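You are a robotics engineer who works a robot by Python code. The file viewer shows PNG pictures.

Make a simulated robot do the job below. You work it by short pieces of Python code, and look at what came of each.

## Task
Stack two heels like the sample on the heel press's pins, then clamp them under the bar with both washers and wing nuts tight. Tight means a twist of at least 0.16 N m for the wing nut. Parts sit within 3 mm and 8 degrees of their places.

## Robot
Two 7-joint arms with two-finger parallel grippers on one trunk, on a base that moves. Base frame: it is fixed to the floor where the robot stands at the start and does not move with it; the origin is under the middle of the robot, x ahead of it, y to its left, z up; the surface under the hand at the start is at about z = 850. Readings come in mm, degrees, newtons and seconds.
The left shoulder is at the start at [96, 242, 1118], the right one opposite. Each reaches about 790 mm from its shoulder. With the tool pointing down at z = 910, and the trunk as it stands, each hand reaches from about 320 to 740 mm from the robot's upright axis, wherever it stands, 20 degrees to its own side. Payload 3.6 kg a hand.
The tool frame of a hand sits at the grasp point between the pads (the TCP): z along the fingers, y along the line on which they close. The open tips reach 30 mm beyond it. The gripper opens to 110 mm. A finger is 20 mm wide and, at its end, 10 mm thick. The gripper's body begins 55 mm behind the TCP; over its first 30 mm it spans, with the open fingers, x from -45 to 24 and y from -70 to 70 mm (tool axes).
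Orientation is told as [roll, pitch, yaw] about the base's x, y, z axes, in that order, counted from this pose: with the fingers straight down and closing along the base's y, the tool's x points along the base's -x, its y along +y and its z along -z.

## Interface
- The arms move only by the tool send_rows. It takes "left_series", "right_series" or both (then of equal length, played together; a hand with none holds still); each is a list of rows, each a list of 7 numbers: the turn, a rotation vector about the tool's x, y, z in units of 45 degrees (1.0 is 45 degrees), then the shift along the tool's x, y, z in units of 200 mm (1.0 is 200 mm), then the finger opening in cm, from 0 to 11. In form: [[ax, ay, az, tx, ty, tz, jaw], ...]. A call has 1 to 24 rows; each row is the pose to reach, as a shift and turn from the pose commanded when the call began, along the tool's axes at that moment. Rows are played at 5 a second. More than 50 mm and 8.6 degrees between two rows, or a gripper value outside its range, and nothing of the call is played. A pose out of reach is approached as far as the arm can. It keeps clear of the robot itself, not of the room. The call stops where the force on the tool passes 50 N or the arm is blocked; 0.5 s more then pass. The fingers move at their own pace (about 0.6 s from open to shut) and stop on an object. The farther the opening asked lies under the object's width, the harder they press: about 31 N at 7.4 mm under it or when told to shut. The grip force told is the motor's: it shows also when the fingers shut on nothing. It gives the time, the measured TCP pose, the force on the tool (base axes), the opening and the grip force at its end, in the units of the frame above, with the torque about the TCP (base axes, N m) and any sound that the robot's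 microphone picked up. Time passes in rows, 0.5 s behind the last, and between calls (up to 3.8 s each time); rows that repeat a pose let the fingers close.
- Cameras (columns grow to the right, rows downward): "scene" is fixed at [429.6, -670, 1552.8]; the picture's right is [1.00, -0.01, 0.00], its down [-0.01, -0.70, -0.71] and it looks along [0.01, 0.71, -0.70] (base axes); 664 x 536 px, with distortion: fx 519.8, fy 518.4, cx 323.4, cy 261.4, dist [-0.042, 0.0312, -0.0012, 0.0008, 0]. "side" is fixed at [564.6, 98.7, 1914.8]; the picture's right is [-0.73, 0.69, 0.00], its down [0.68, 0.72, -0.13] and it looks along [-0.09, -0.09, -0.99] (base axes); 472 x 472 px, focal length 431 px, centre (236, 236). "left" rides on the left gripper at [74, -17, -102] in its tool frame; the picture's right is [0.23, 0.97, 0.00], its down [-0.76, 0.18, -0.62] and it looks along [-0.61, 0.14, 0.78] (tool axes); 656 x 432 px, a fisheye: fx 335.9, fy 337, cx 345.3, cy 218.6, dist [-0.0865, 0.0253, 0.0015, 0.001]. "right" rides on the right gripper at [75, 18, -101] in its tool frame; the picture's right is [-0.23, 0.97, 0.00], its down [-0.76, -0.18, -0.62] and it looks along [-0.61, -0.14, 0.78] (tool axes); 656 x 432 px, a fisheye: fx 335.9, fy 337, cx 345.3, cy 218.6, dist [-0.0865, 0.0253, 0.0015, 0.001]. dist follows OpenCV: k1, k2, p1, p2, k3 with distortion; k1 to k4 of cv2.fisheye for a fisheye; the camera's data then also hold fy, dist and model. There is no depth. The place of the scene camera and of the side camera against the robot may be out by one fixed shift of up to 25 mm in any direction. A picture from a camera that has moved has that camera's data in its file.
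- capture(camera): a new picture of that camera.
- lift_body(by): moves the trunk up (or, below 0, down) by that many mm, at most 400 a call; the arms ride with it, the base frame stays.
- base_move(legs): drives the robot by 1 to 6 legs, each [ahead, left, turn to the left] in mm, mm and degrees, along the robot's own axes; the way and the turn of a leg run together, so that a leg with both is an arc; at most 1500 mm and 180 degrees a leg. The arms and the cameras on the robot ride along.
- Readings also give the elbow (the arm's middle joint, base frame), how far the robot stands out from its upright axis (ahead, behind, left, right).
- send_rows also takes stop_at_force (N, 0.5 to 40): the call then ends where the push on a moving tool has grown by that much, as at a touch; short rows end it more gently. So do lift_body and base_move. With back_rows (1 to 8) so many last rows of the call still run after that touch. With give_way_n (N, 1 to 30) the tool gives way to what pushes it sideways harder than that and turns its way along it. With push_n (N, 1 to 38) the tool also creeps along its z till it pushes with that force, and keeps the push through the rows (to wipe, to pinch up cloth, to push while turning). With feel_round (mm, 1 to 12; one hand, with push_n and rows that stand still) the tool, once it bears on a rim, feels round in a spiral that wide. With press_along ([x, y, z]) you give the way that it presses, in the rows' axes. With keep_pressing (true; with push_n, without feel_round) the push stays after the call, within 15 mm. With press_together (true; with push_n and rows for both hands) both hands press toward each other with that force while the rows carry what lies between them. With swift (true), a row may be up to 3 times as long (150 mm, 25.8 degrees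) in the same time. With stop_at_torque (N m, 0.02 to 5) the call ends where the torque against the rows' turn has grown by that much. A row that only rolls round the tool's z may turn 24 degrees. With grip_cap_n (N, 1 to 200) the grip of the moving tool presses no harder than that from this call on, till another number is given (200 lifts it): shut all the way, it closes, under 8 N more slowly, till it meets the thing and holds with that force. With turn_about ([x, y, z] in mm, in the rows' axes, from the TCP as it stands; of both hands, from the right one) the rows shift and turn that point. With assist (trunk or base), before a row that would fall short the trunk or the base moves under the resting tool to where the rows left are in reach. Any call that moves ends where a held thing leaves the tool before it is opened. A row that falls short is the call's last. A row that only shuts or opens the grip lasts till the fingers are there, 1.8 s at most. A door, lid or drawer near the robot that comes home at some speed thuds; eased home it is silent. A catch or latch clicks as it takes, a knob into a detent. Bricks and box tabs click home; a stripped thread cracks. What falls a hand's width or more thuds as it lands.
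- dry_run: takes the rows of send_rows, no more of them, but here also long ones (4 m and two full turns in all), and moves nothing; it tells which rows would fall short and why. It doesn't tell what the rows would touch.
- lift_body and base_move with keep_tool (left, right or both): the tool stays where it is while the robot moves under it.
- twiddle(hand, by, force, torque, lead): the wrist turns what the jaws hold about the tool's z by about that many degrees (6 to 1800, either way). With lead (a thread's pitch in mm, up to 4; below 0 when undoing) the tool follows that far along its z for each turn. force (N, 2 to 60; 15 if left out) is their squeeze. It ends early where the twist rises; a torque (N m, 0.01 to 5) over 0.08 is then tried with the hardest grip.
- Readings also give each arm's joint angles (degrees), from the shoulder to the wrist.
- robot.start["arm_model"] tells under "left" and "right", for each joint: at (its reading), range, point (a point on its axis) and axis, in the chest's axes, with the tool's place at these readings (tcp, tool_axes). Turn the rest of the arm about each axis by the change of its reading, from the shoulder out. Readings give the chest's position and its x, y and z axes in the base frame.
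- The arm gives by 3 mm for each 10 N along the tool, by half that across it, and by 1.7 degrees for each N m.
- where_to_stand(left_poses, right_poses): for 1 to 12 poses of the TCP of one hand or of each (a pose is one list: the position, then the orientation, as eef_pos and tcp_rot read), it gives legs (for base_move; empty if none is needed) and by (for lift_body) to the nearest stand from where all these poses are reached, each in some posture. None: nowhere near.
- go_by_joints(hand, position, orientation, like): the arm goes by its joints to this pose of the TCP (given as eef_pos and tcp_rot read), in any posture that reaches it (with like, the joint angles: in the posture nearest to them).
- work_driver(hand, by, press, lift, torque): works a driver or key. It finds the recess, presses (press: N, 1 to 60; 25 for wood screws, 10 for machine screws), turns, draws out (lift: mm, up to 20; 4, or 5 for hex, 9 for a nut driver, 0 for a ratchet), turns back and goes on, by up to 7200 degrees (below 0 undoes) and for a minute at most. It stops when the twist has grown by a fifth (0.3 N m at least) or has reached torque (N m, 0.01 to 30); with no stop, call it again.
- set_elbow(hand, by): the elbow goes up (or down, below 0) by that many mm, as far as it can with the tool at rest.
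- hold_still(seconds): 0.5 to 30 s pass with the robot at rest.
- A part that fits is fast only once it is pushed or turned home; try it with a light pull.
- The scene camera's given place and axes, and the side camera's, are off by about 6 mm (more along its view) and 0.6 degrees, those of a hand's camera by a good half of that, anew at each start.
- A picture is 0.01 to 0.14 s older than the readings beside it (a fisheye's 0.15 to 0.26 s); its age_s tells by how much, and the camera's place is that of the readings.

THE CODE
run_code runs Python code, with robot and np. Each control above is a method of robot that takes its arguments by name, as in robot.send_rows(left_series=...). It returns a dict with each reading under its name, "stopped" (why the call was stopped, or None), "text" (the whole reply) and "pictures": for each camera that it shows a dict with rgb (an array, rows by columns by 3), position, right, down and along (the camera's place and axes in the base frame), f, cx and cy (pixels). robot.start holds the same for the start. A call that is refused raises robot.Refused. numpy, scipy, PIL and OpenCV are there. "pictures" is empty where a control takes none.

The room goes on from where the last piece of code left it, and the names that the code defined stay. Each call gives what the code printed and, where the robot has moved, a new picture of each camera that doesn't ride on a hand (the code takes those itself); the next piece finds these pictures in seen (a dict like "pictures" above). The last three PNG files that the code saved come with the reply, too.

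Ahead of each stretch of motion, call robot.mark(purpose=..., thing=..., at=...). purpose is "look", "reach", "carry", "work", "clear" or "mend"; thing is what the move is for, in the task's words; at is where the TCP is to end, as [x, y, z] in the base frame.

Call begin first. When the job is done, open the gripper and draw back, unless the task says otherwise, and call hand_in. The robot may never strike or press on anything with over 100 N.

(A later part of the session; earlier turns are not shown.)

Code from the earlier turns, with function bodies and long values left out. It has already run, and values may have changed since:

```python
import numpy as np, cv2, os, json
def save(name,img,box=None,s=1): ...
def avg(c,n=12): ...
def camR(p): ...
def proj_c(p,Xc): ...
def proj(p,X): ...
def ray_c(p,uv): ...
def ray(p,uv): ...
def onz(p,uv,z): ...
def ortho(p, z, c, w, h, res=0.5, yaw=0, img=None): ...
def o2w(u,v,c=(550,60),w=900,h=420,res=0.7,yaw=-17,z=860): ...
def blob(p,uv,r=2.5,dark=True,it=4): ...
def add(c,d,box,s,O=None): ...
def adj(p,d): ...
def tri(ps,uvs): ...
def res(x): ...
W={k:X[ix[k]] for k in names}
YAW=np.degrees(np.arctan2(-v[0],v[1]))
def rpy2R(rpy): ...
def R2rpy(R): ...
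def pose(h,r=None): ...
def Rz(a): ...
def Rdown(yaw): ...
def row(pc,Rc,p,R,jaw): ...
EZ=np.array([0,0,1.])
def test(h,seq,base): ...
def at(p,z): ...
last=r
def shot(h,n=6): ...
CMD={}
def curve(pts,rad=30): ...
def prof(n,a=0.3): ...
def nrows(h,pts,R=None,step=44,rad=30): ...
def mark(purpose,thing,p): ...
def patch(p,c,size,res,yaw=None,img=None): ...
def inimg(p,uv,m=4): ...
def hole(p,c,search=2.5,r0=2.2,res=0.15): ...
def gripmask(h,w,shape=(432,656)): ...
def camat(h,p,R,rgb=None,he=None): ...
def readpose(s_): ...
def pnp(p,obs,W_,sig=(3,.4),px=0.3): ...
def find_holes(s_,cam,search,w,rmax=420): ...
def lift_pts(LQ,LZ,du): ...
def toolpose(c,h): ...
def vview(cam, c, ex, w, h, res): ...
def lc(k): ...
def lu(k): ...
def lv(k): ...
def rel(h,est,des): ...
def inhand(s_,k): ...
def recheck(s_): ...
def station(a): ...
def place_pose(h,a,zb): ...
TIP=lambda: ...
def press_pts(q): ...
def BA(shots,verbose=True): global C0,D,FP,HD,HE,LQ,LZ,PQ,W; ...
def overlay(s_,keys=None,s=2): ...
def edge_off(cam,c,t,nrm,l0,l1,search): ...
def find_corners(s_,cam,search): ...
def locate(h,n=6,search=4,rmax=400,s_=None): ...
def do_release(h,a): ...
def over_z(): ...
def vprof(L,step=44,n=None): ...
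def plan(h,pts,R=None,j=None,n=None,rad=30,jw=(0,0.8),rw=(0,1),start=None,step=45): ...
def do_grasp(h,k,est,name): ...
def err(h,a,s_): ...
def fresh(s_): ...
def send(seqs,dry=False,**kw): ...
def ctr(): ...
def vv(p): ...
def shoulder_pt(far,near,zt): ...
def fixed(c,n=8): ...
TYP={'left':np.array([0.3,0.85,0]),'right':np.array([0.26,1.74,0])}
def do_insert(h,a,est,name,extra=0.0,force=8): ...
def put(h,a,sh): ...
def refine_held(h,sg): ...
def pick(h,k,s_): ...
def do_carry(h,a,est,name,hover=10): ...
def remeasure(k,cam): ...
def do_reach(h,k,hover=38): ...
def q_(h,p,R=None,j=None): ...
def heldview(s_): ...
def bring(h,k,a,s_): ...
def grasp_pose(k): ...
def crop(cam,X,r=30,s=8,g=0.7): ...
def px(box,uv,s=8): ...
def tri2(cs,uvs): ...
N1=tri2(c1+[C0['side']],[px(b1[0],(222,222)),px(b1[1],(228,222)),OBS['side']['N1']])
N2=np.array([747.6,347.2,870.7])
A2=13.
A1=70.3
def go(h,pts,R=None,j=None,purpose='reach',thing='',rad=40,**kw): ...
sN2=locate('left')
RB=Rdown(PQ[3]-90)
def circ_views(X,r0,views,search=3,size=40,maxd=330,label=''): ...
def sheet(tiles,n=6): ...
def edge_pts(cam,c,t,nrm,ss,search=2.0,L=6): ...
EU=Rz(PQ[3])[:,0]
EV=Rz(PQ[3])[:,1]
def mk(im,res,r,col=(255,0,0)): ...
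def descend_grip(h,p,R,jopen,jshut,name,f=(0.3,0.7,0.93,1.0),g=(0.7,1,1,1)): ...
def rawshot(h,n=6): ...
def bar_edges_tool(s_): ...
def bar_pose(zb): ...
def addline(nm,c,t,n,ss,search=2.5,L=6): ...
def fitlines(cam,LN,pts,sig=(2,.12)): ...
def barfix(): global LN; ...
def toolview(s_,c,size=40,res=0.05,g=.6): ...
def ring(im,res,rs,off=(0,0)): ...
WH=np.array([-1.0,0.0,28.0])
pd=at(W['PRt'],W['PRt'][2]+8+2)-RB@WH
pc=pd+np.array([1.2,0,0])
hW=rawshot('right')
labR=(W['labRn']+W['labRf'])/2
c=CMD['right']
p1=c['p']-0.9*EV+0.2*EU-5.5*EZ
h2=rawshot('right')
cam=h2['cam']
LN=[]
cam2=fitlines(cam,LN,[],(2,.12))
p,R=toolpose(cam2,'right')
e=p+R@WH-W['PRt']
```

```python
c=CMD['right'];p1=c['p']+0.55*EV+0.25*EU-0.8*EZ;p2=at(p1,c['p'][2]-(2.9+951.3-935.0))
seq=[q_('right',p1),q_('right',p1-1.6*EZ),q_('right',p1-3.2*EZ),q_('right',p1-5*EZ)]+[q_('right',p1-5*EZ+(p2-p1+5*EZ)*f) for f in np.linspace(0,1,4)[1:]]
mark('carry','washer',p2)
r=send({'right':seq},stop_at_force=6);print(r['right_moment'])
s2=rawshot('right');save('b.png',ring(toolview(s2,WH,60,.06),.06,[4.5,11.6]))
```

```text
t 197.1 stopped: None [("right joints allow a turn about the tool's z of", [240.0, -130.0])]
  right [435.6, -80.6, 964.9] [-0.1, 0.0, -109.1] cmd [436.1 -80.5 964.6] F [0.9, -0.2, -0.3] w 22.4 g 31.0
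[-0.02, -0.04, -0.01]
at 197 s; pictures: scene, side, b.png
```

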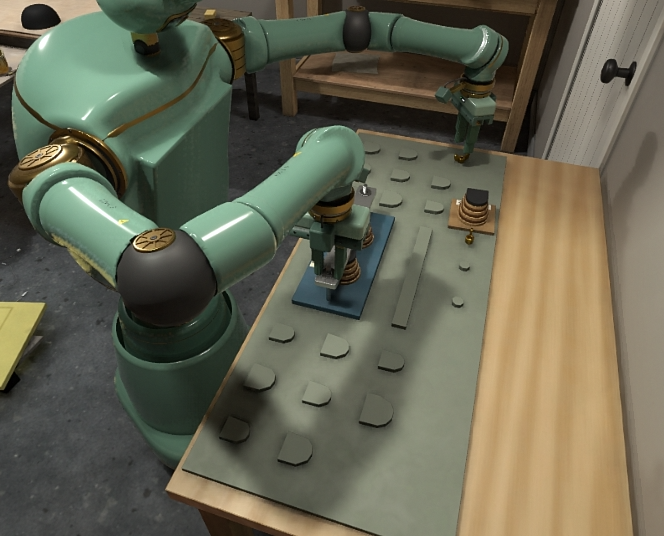

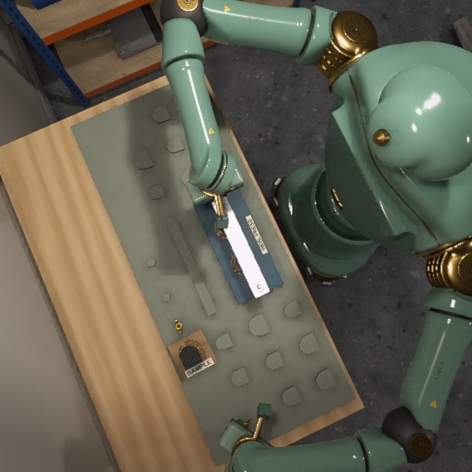

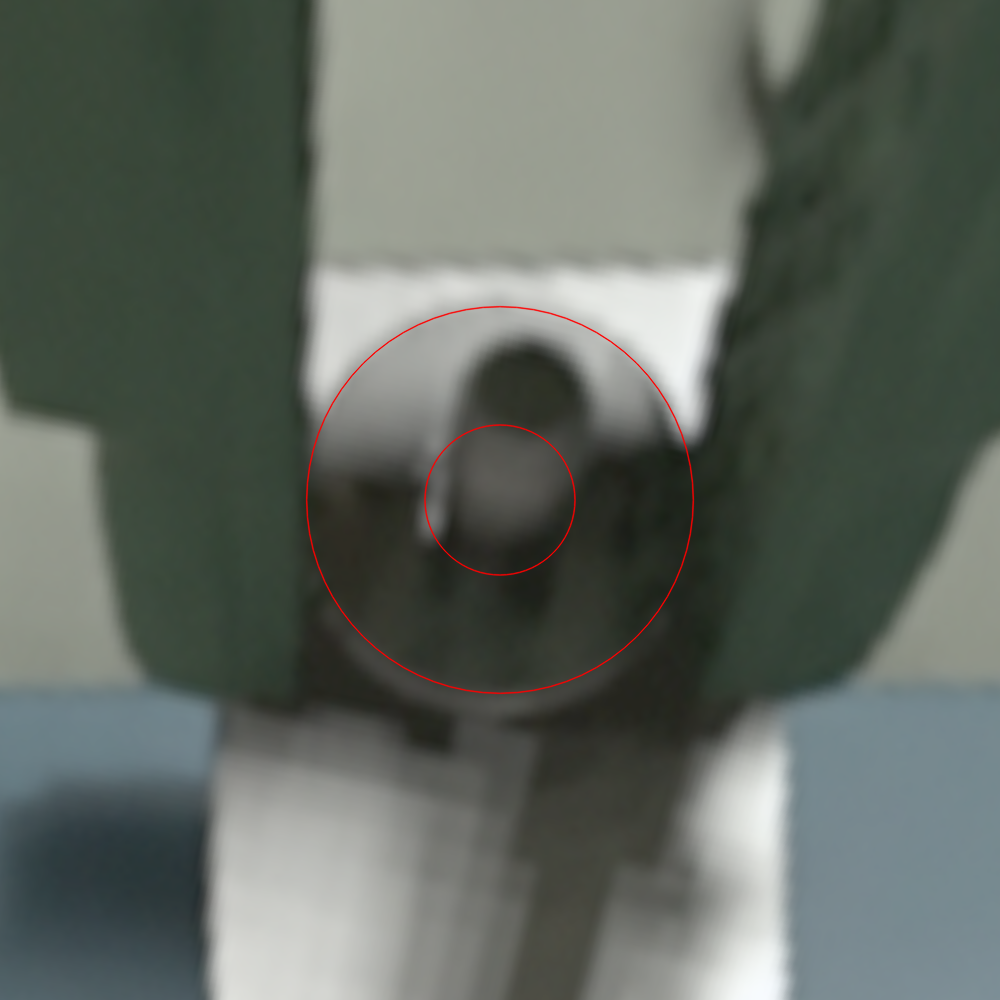

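```python
mark('clear','washer',CMD['right']['p'])
c=CMD['right']['p'];pr=at(ctr()-40*EU-390*EV,1030)
seq=[q_('right',c,j=34)]+plan('right',[at(c,1005),pr],Rz(30)@CMD['right']['R'],60,rad=30,start=q_('right',c,j=34),jw=(0.3,1),rw=(0.2,1))
print(send({'right':seq},dry=True))
L_=[at(N2,890.5),at(N2,960),at(W['PLt'],1000),at(W['PLt'],967)]
print(send({'right':seq[-1:],'left':[q_('left',p) for p in L_]+[q_('left',at(W['PLt'],1000),Rdown(YAW)),q_('left',at(N1,930),Rdown(A1)),q_('left',at(N1,890.5),Rdown(A1)),q_('left',at(N1,1000),Rdown(A1)),q_('left',at(W['PRt'],1000),Rdown(A1-30)),q_('left',at(W['PRt'],967),Rdown(A1-30))]},dry=True))
print(send({'right':seq[-1:],'left':[q_('left',p) for p in L_]+[q_('left',at(W['PLt'],1000),Rdown(YAW)),q_('left',at(N1,930),Rdown(A1-180)),q_('left',at(N1,890.5),Rdown(A1-180)),q_('left',at(N1,1000),Rdown(A1-180)),q_('left',at(W['PRt'],1000),Rdown(YAW)),q_('left',at(W['PRt'],967),Rdown(YAW+70))]},dry=True))
mark('clear','washer',pr);send({'right':seq})
fs=fixed('scene',8);save('c.png',fs['rgb'],(280,170,420,330),7)
cam=sN2['cam'];sN2b=rawshot('left');print(sN2['est'][0],sN2b['est'][0])
save('a.png',np.hstack([mk(patch(s_['cam'],at(N2,870.0),50,0.07,yaw=A2)[0],0.07,7.8) for s_ in (sN2,sN2b)]))
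```

```text
every row is in reach
every row is in reach
every row is in reach
t 200.0 stopped: None [("right joints allow a turn about the tool's z of", [300.0, -50.0])]
  right [307.8, -328.5, 1030.1] [0.1, 0.1, -79.1] cmd [ 309.9 -329.3 1030. ] F [0.0, -0.7, -0.3] w 59.4 g 0.1
[748.02595495 348.32171654 929.28153597] [747.97880196 348.17203924 929.44960469]
at 200 s; pictures: scene, side, c.png, a.png
```

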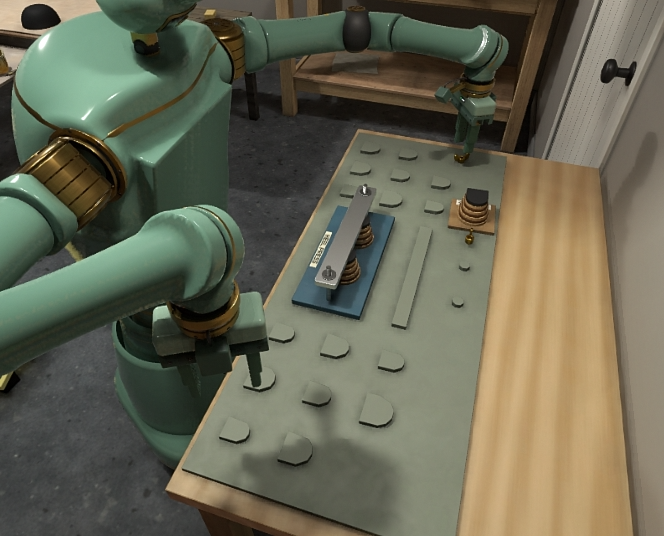

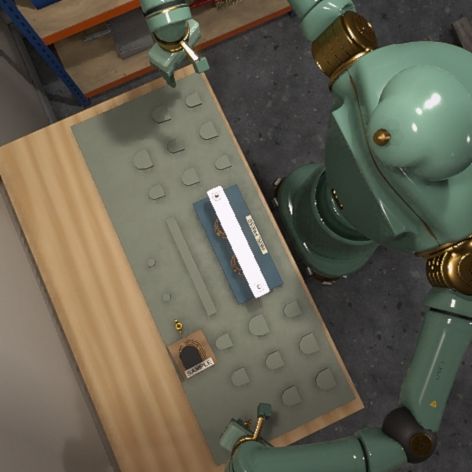

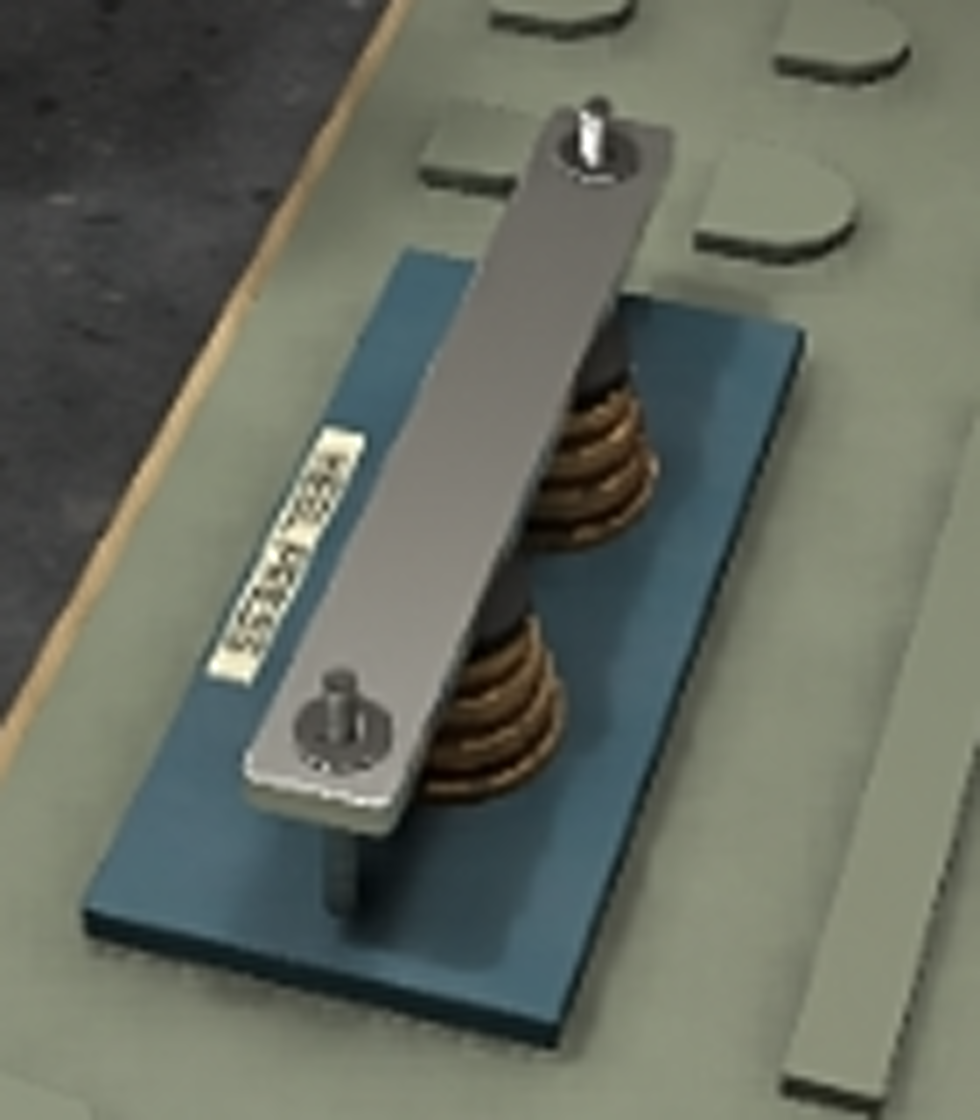

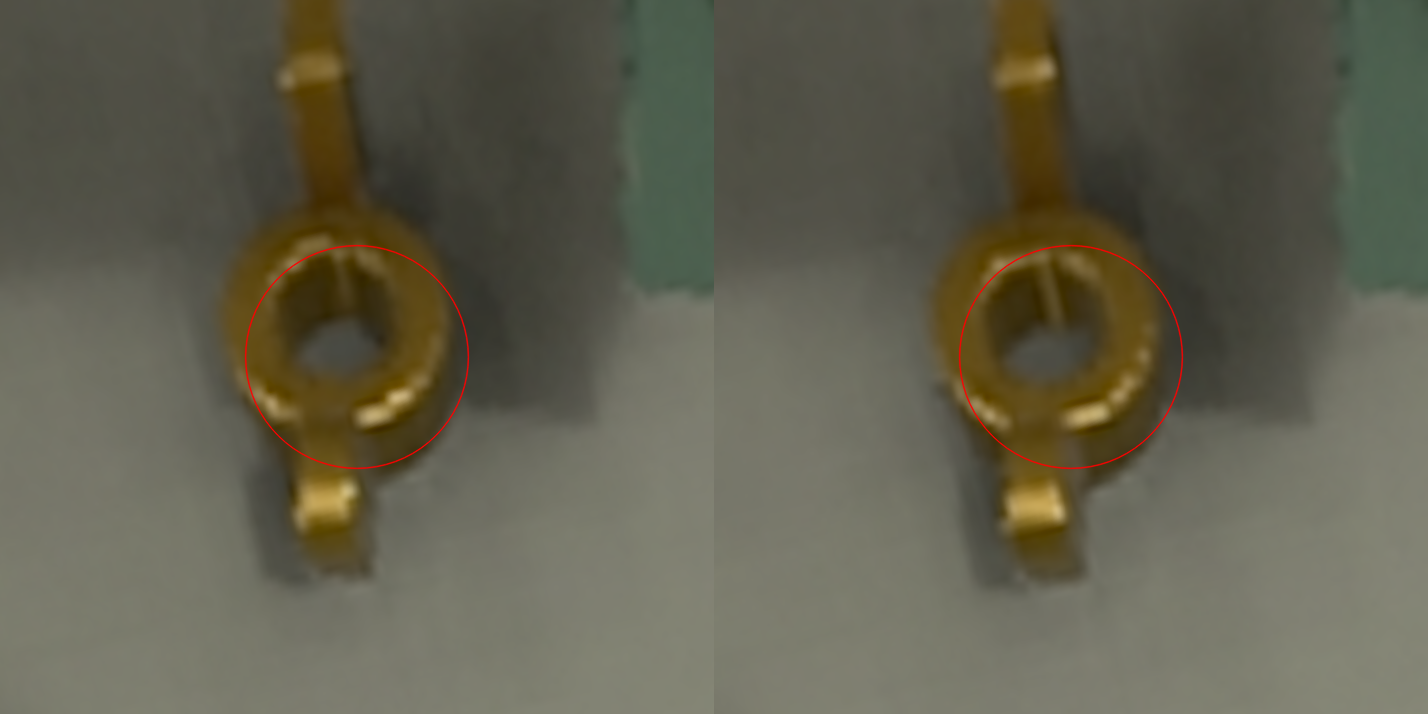

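```python
eu2=Rz(A2)[:,0];ev2=Rz(A2)[:,1]
Np=N2+2.2*eu2+1.85*ev2
p,R=rel('left',sN2b['est'],(at(Np,892.0),Rdown(14.3)));print(p,R2rpy(R))
descend_grip('left',p,R,27,4,'far wing nut')
gN=rawshot('left');print(gN['est'][0],R2rpy(gN['est'][1]))
zt=gN['est'][0][2]-870.7;print(zt)
save('a.png',gN['pic']['rgb'],s=2);save('b.png',ring(toolview(gN,[0,0,zt],50,.05),.05,[4.1,8]))
```

```text
[748.94865274 348.5254377  890.90314725] [-1.01570230e-02 -2.35718302e-01  1.44590972e+01]
t 201.6 stopped: None [("left joints allow a turn about the tool's z of", [270.0, -90.0])]
  left [749.0, 349.2, 889.9] [-0.1, -0.2, 14.2] cmd [748.9 348.5 890.9] F [0.7, -0.3, -0.9] w 14.5 g 30.6
[749.63885171 349.59317095 889.94469003] [-0.05672716 -0.15931883 14.18431381]
19.24469003115985
at 202 s; pictures: scene, side, a.png, b.png
```

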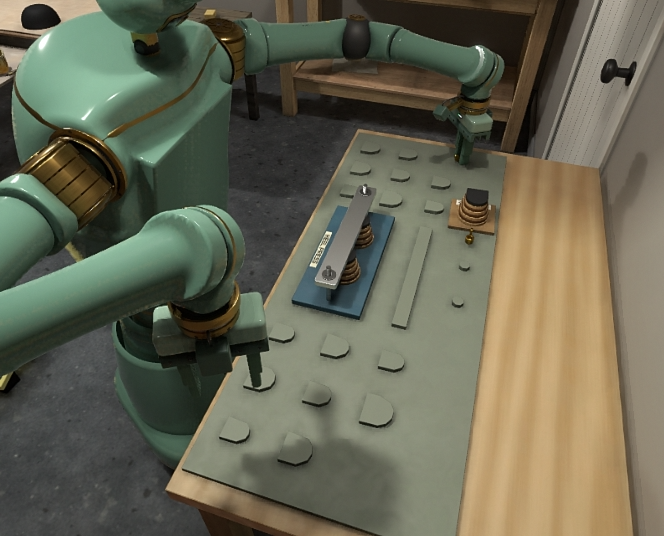

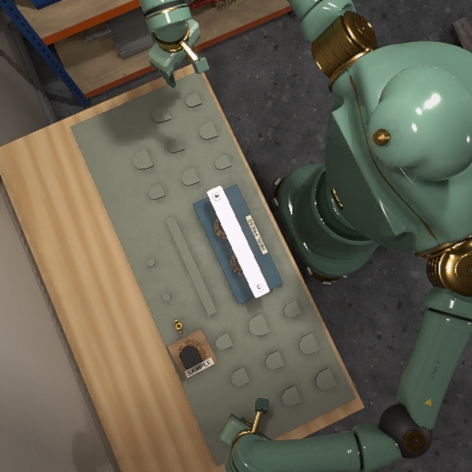

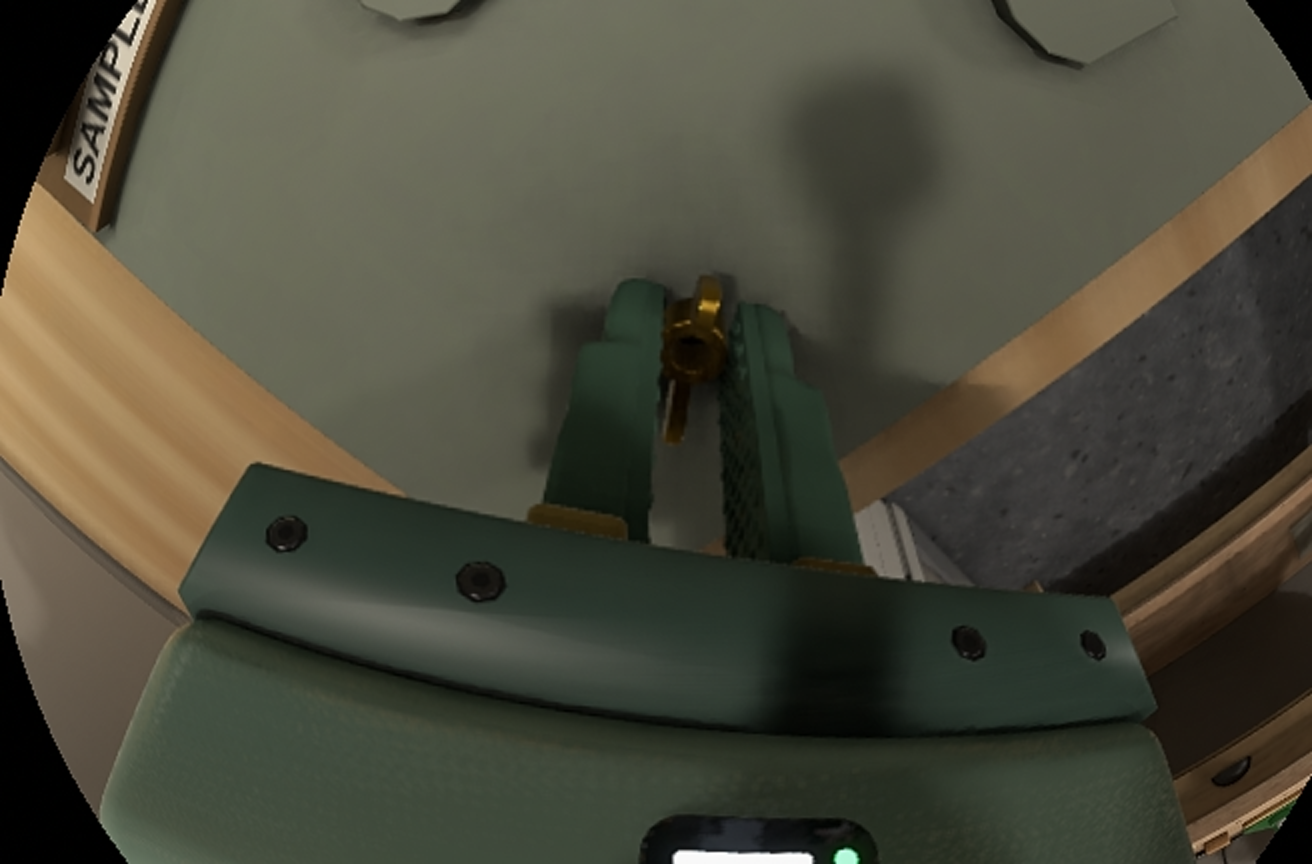

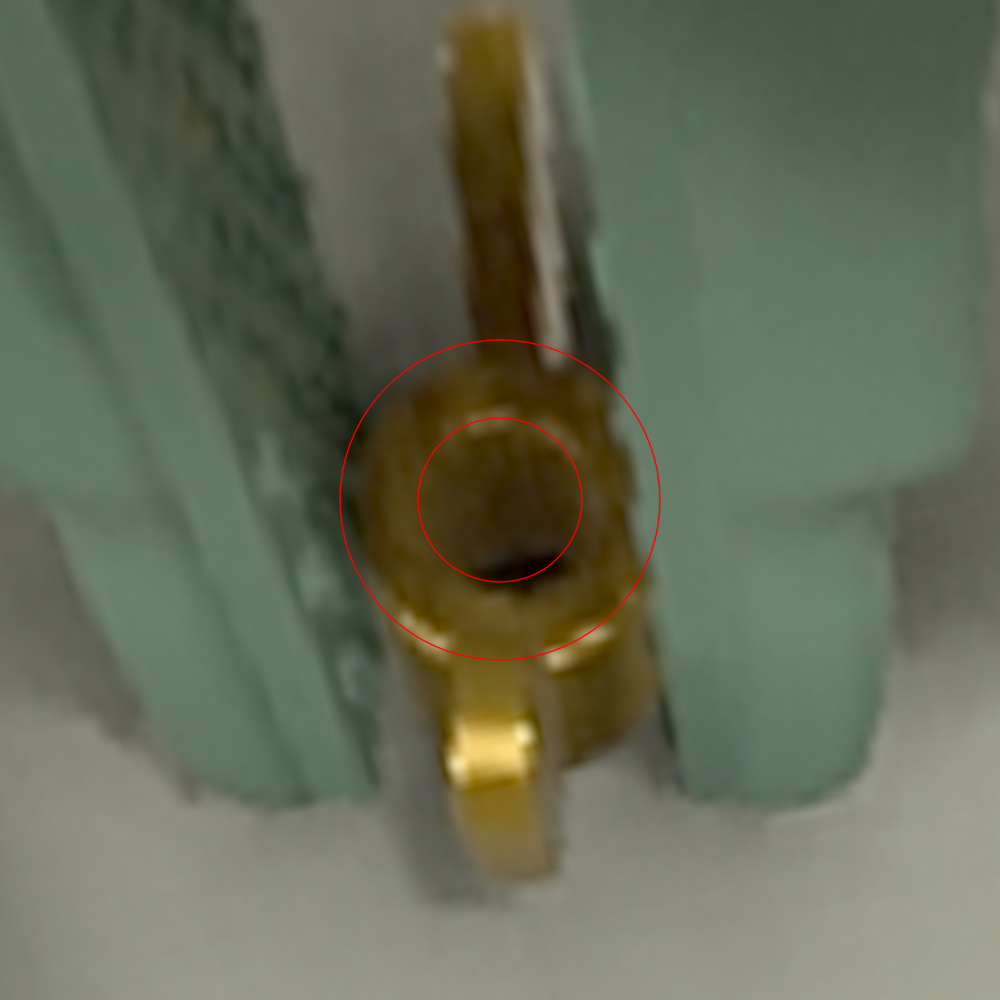

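```python
NH=np.array([0.3,-0.4,29.6])
RN=Rdown(35)
pd=at(W['PLt'],W['PLt'][2]+6)-RN@NH;pc=pd-TYP['left']-[0,0,1.0];c=CMD['left']['p'];print(pd,pc)
go('left',[at(c,930),at(c+(pc-c)*0.6,pc[2]+9),at(pc,pc[2]+9),pc],RN,None,'carry','wing nut',rad=30,rw=(0.1,0.85))
hN=rawshot('left');print(hN['est'][0],R2rpy(hN['est'][1]),last['left_joint angles'])
save('a.png',overlay(hN));save('b.png',ring(toolview(hN,[0.3,-0.4,19.2],70,.07),.07,[4.1,7.4]))
```

```text
[508.433657   136.7930442  986.91184454] [508.01601387 135.88038659 985.91184454]
t 204.2 stopped: None [("left joints allow a turn about the tool's z of", [360.0, -50.0])]
  left [508.7, 135.2, 990.1] [0.0, 0.2, 34.7] cmd [508.  135.9 985.9] F [-0.5, -0.3, -0.2] w 14.5 g 30.9
[509.09694556 135.57111734 989.56428106] [3.22876216e-02 2.18168436e-01 3.47149261e+01] [122.1, 33.8, -100.3, 115.4, 136.4, -100.9, 163.9]
at 204 s; pictures: scene, side, a.png, b.png
```

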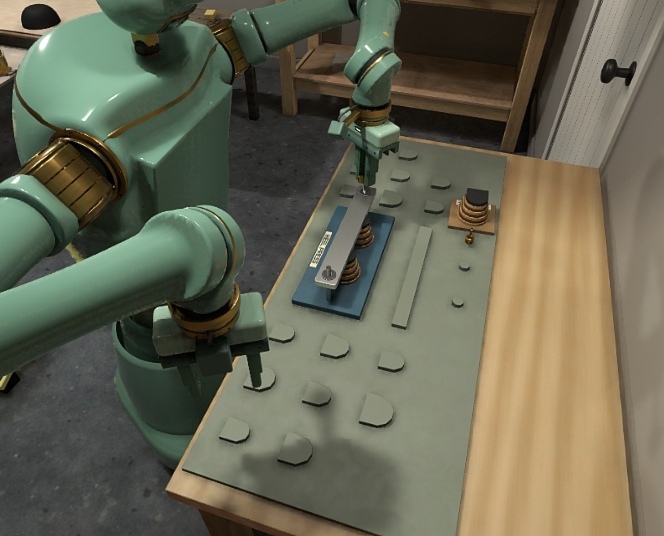

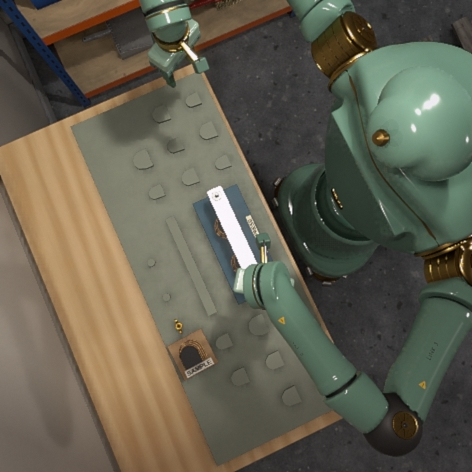

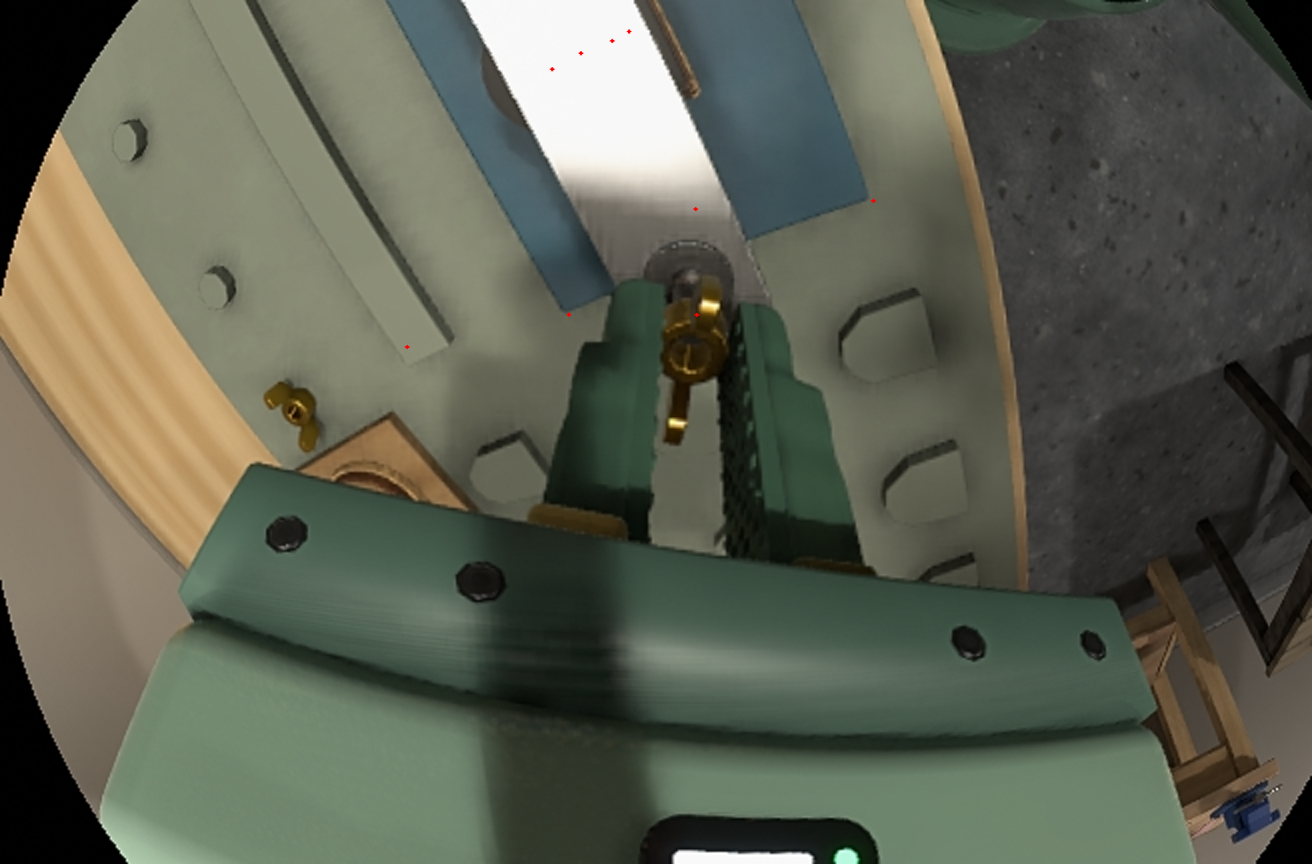

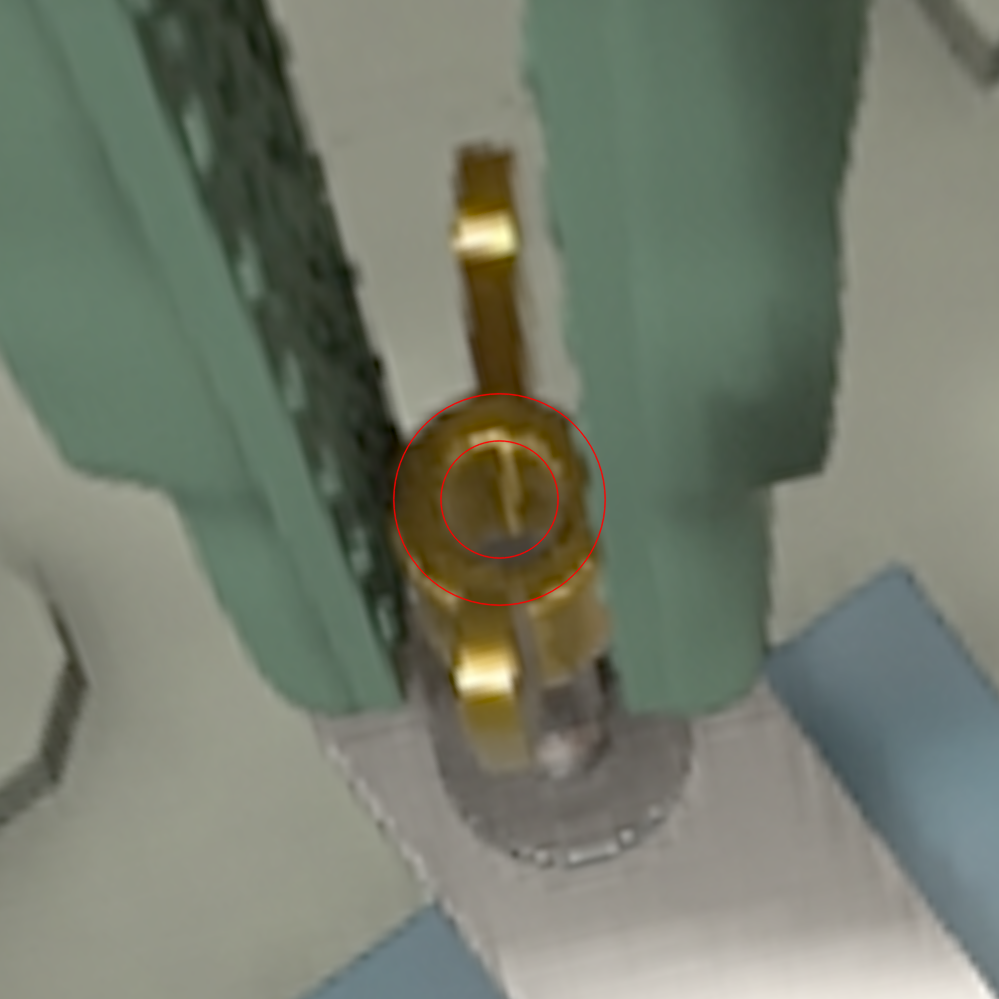

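```python
cam=hN['cam'];LN=[]
addline('plate far',ctr()+56.7*EU,EV,EU,[45,60,75,90,105,125],3)
addline('plate near',ctr()-61.3*EU,EV,EU,[65,80,95,110,125],3)
addline('plate left',ctr()+133.9*EV,EU,EV,[-55,-45,-32,47,52],3.5,4)
uS,iS=hole(cam,W['S2'],4,9);print('S2',(iS['X']-W['S2'])@EU,(iS['X']-W['S2'])@EV,iS['e'])
cam2=fitlines(cam,LN,[(W['S2'],uS)],(2,.12));p,R=toolpose(cam2,'left');e=p+R@NH-W['PLt'];print('err by plate',e@EU,e@EV,e[2],R2rpy(R))
p,R=hN['est'];e=p+R@NH-W['PLt'];print('err by readings',e@EU,e@EV,e[2])
save('c.png',ring(mk(patch(cam2,at(W['PLt'],936),40,0.04)[0],0.04,4),.04,[11.6]))
```

```text
plate far [(45, 1.55), (60, 1.52), (75, 1.56), (90, 1.62), (105, 1.75), (125, 1.67)]
plate near [(65, 0.65), (80, 0.65), (95, 0.73), (110, 0.78), (125, 0.69)]
plate left [(-55, -0.89), (-45, -1.0), (-32, -0.98), (47, -1.12), (52, -1.14)]
S2 1.6516428577532254 -2.0852864271591938 0.17907019632298748
fit [-0.45  1.95 -1.67 -0.02 -0.04  0.08] 1.0
err by plate -0.10281399715899664 0.6941446902089956 7.000883498194071 [-1.18770910e-02  1.96704776e-01  3.47954466e+01]
err by readings 0.9397464038613059 -1.0236013559541512 8.65357272519077
at 204 s; pictures: c.png
```

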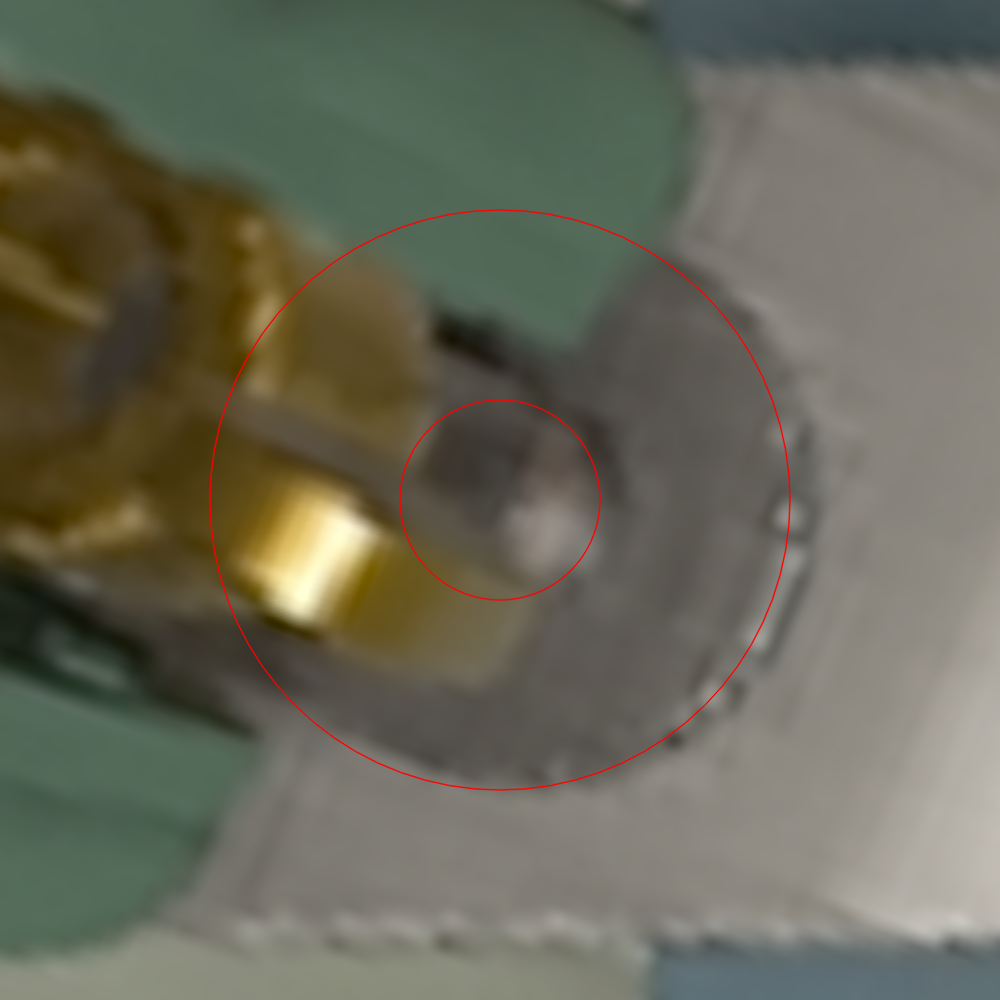

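```python
c=CMD['left'];p1=c['p']+0.35*EU-0.65*EV-3*EZ
seq=[q_('left',p1)]+[q_('left',p1-d*EZ) for d in (2,3.3,4.5,5.7,7,8.2,9.4)]
mark('carry','wing nut',p1-5*EZ)
r=send({'left':seq},stop_at_force=4);print(r['left_moment'])
def platefix(h,side,s_=None,verbose=False):
    global LN
    s_=rawshot(h) if s_ is None else s_
    cam=s_['cam'];LN=[];m=gripmask(h,s_['w']);m=cv2.dilate(m,np.ones((9,9),np.uint8));sg_=1 if side=='L' else -1
    barpoly=proj(cam,[ctr()+a*EU+b*EV+z*EZ for a in(-23,18) for b in np.linspace(-137,137,20) for z in(48,62)])
    def ok(X):
        uv=proj(cam,X)
        if not inimg(cam,uv,6)[0] or m[int(uv[0,1]),int(uv[0,0])]: return False
        for z in (0,20,50,62):
            q=X+(cam['position']-X)*z/(cam['position'][2]-X[2]);u=(q-ctr())@EU;v=vv(q)
            if z>=50 and -24<u<19 and abs(v)<138: return False
            if 0<z<=50 and -26<u<37 and 15<abs(v)<81: return False
        return True
    for nm,c,t,n,ss in (('far',ctr()+56.7*EU,EV,EU,sg_*np.arange(20,130,15)),('near',ctr()-61.3*EU,EV,EU,sg_*np.arange(65,130,15)),('end',ctr()+sg_*133.9*EV,EU,EV,[-55,-45,-35,-25,25,35,45,51])):
        if nm=='far' and (cam['position']-c)@EU>0: continue
        if nm=='near' and (cam['position']-c)@EU<0: continue
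        if nm=='end' and sg_*(cam['position']-c)@EV>0: continue
        e=edge_pts(cam,c,t,n,[s0 for s0 in ss if ok(c+t*s0)],3,4)
        if verbose: print(nm,[(int(s0),round(float(o),2)) for s0,o,u in e])
        for s0,o,u in e: LN.append((c,n,u))
    pts=[]
    if ok(W['S2']):
        uS,iS=hole(cam,W['S2'],4,9)
        if iS['e']<.3: pts=[(W['S2'],uS)]
    s_['cam0']=cam;s_['cam']=fitlines(cam,LN,pts,(2,.12));s_['est0']=s_['est'];s_['est']=toolpose(s_['cam'],h);return s_
s2=platefix('left','L',verbose=True);p,R=s2['est'];e=p+R@NH-W['PLt'];print('err by plate',e@EU,e@EV,e[2],R2rpy(R))
save('b.png',ring(toolview(s2,[0.3,-0.4,19.2],70,.07),.07,[4.1,7.4]))
```

```text
t 206.1 stopped: None [("left joints allow a turn about the tool's z of", [360.0, -50.0])]
  left [509.4, 135.1, 975.7] [0.0, 0.2, 34.7] cmd [508.1 135.2 973.5] F [0.0, -0.9, -0.8] w 14.5 g 30.8
[-0.01, 0.0, -0.01]
far [(95, 1.2), (110, 1.18), (125, 1.26)]
near [(65, 0.83), (80, 0.83), (95, 0.85), (110, 0.9), (125, 0.94)]
end [(-55, -0.97), (-45, -0.99), (-35, -1.16), (-25, -1.11)]
fit [-0.61  1.61 -0.5  -0.03 -0.05  0.07] 1.0
err by plate 0.42598691324288257 0.11286436971974294 -6.085825755243263 [-2.34643467e-02  2.02317243e-01  3.47809924e+01]
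at 206 s; pictures: scene, side, b.png
```

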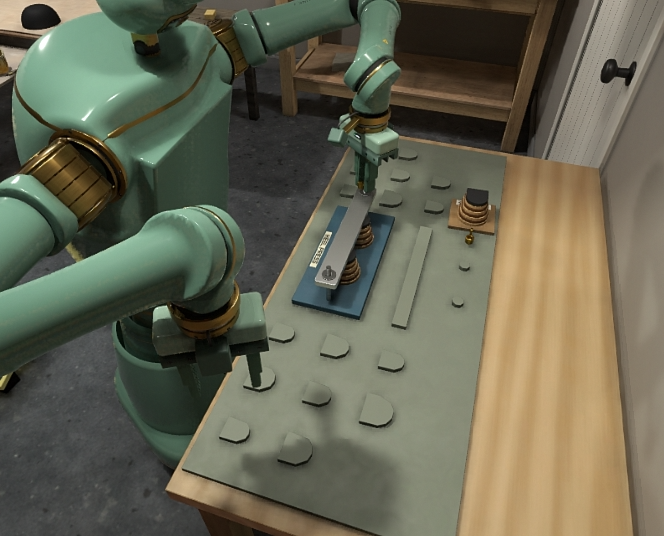

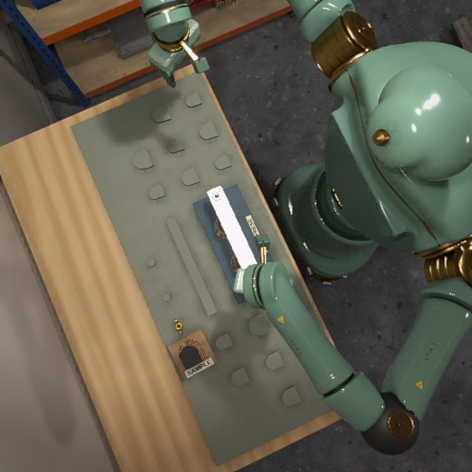

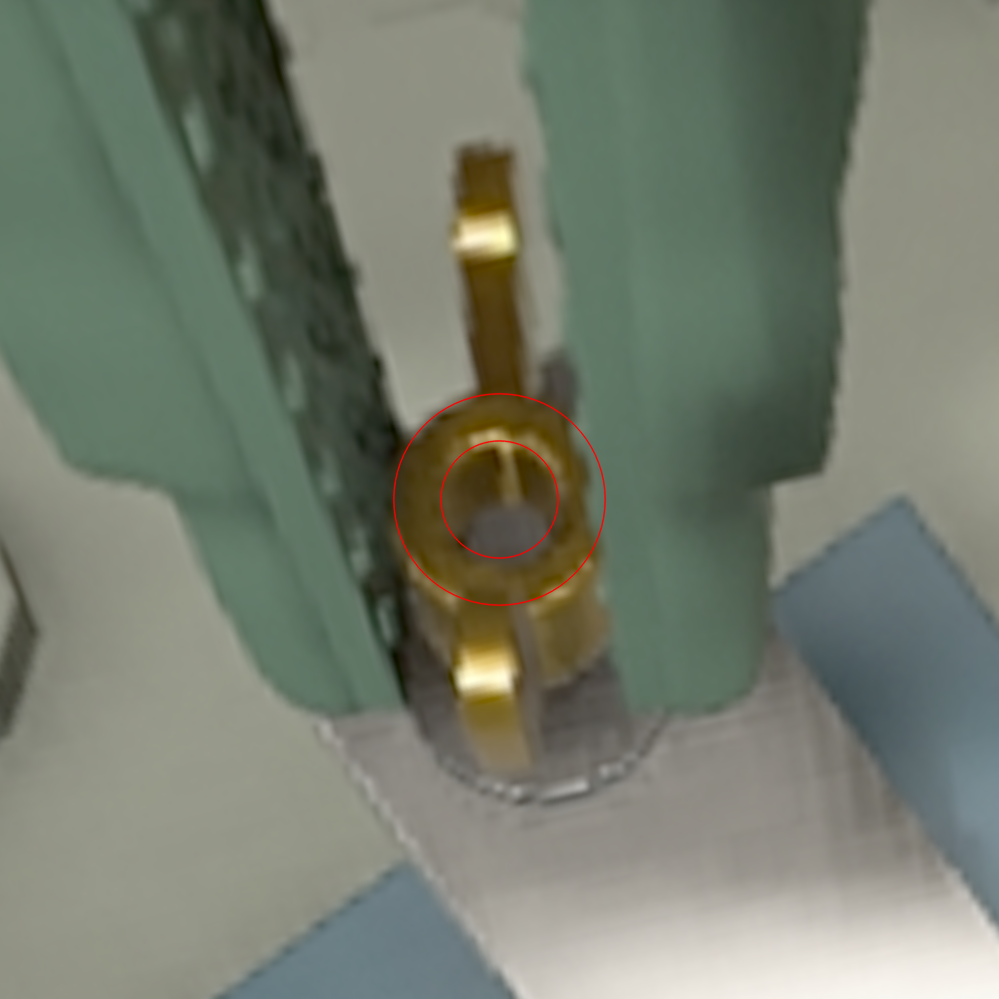

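```python
s_=rawshot('left')
print(s_['est'][0],R2rpy(s_['est'][1]))
save('l.png',np.clip(s_['pic']['rgb'],0,255).astype(np.uint8),s=2)
sc=fixed('scene');u=proj(sc,np.array([W['PLt']]))[0] if np.ndim(proj(sc,np.array([W['PLt']])))>1 else proj(sc,W['PLt']);print(u)
x,y=int(u[0]),int(u[1])
save('sc.png',np.clip(sc['rgb'],0,255).astype(np.uint8),(x-80,y-70,x+80,y+110),5)
```

```text
[509.54556107 135.21001064 975.30751978] [2.59154998e-02 2.27218756e-01 3.47107692e+01]
[364.92692364 184.53612922]
at 206 s; pictures: l.png, sc.png
```

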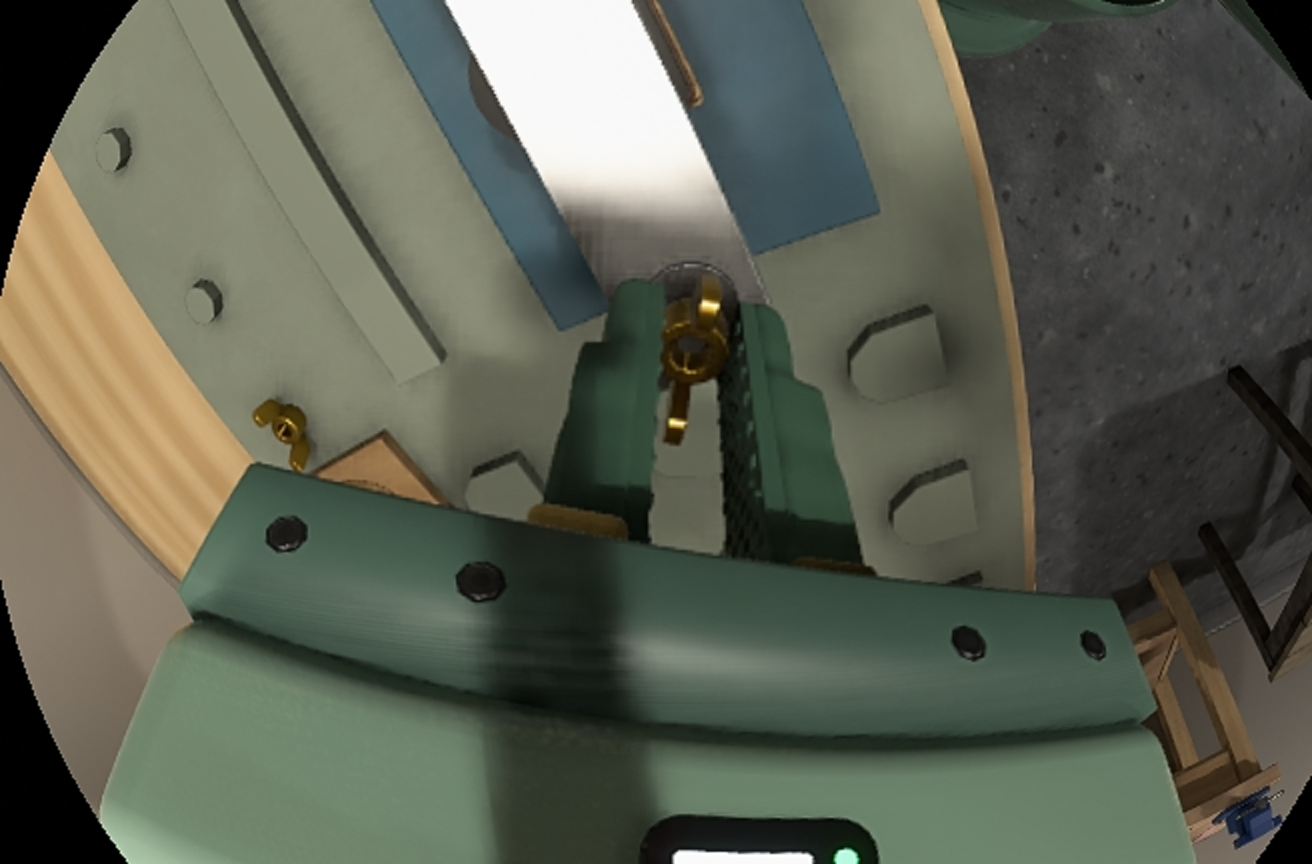

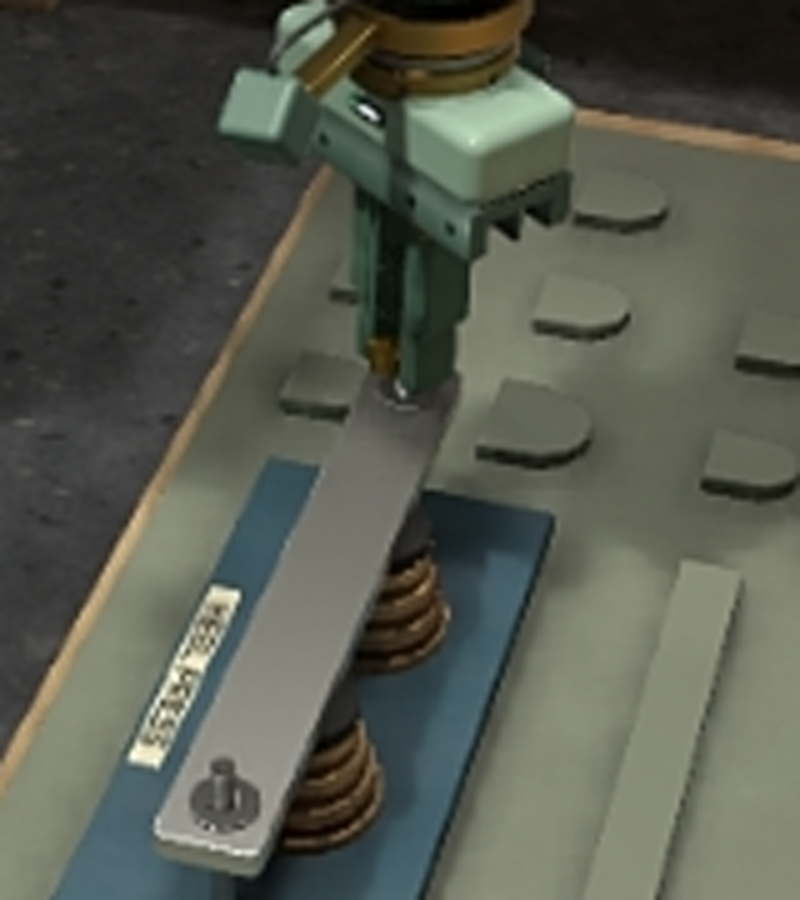

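```python
c=dict(CMD['left']);p0=c['p'].copy()
seq=[q_('left',p0-np.array([0,0,d])) for d in (1,2,3,4,5,6,7)]
mark('carry','wing nut',p0-np.array([0,0,7]))
r=send({'left':seq},stop_at_force=3)
print(r['text'])
```

```text
t 207.9 stopped: stopped in row 6 (left hand): the force on the tool changed by as much as was asked; the commanded pose now lies on the row's line, as far along as the tool got [("left joints allow a turn about the tool's z of", [360.0, -50.0]), ('stopped in row 6 (left hand)', "the force on the tool changed by as much as was asked; the commanded pose now lies on the row's line, as far along as the tool got")]
  left [509.3, 136.1, 970.7] [0.0, 0.2, 34.6] cmd [509.3 136.1 970.7] F [-1.1, 0.5, 0.9] w 14.4 g 30.9
time_s: 207.9
left_eef_pos: [509.3, 136.1, 970.7]
left_tcp_rot: [0.0, 0.2, 34.6]
left_wrist_force: [-1.1, 0.5, 0.9]
left_moment: [0.0, 0.0, -0.02]
left_width: 14.4
left_grip_force: 30.9
left_joint angles: [119.9, 33.8, -101.1, 115.9, 133.2, -99.3, 163.7]
left_elbow: [522.8, 424.4, 1193.9]
right_eef_pos: [307.7, -328.4, 1030.1]
right_tcp_rot: [0.1, 0.0, -79.1]
right_wrist_force: [-0.9, 0.2, -0.1]
right_moment: [0.01, 0.0, -0.02]
right_width: 59.4
right_grip_force: 0.1
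right_joint angles: [141.0, 81.1, -111.0, 120.0, -121.8, 127.5, -125.7]
right_elbow: [37.4, -401.6, 1154.5]
left joints allow a turn about the tool's z of: [360.0, -50.0]
trunk travel left (down, up): [-233.0, 530.0]
robot x, y, heading: [56.3, 169.3, -18.4]
stands out: [499.0, 299.0, 457.0, 614.0]
chest position: [129.0, 144.5, 1118.9]
chest axes: [[0.9256, -0.3118, -0.2147], [0.3192, 0.9477, 0.0001], [0.2035, -0.0686, 0.9767]]
stopped in row 6 (left hand): the force on the tool changed by as much as was asked; the commanded pose now lies on the row's line, as far along as the tool got
at 208 s; pictures: scene, side
```

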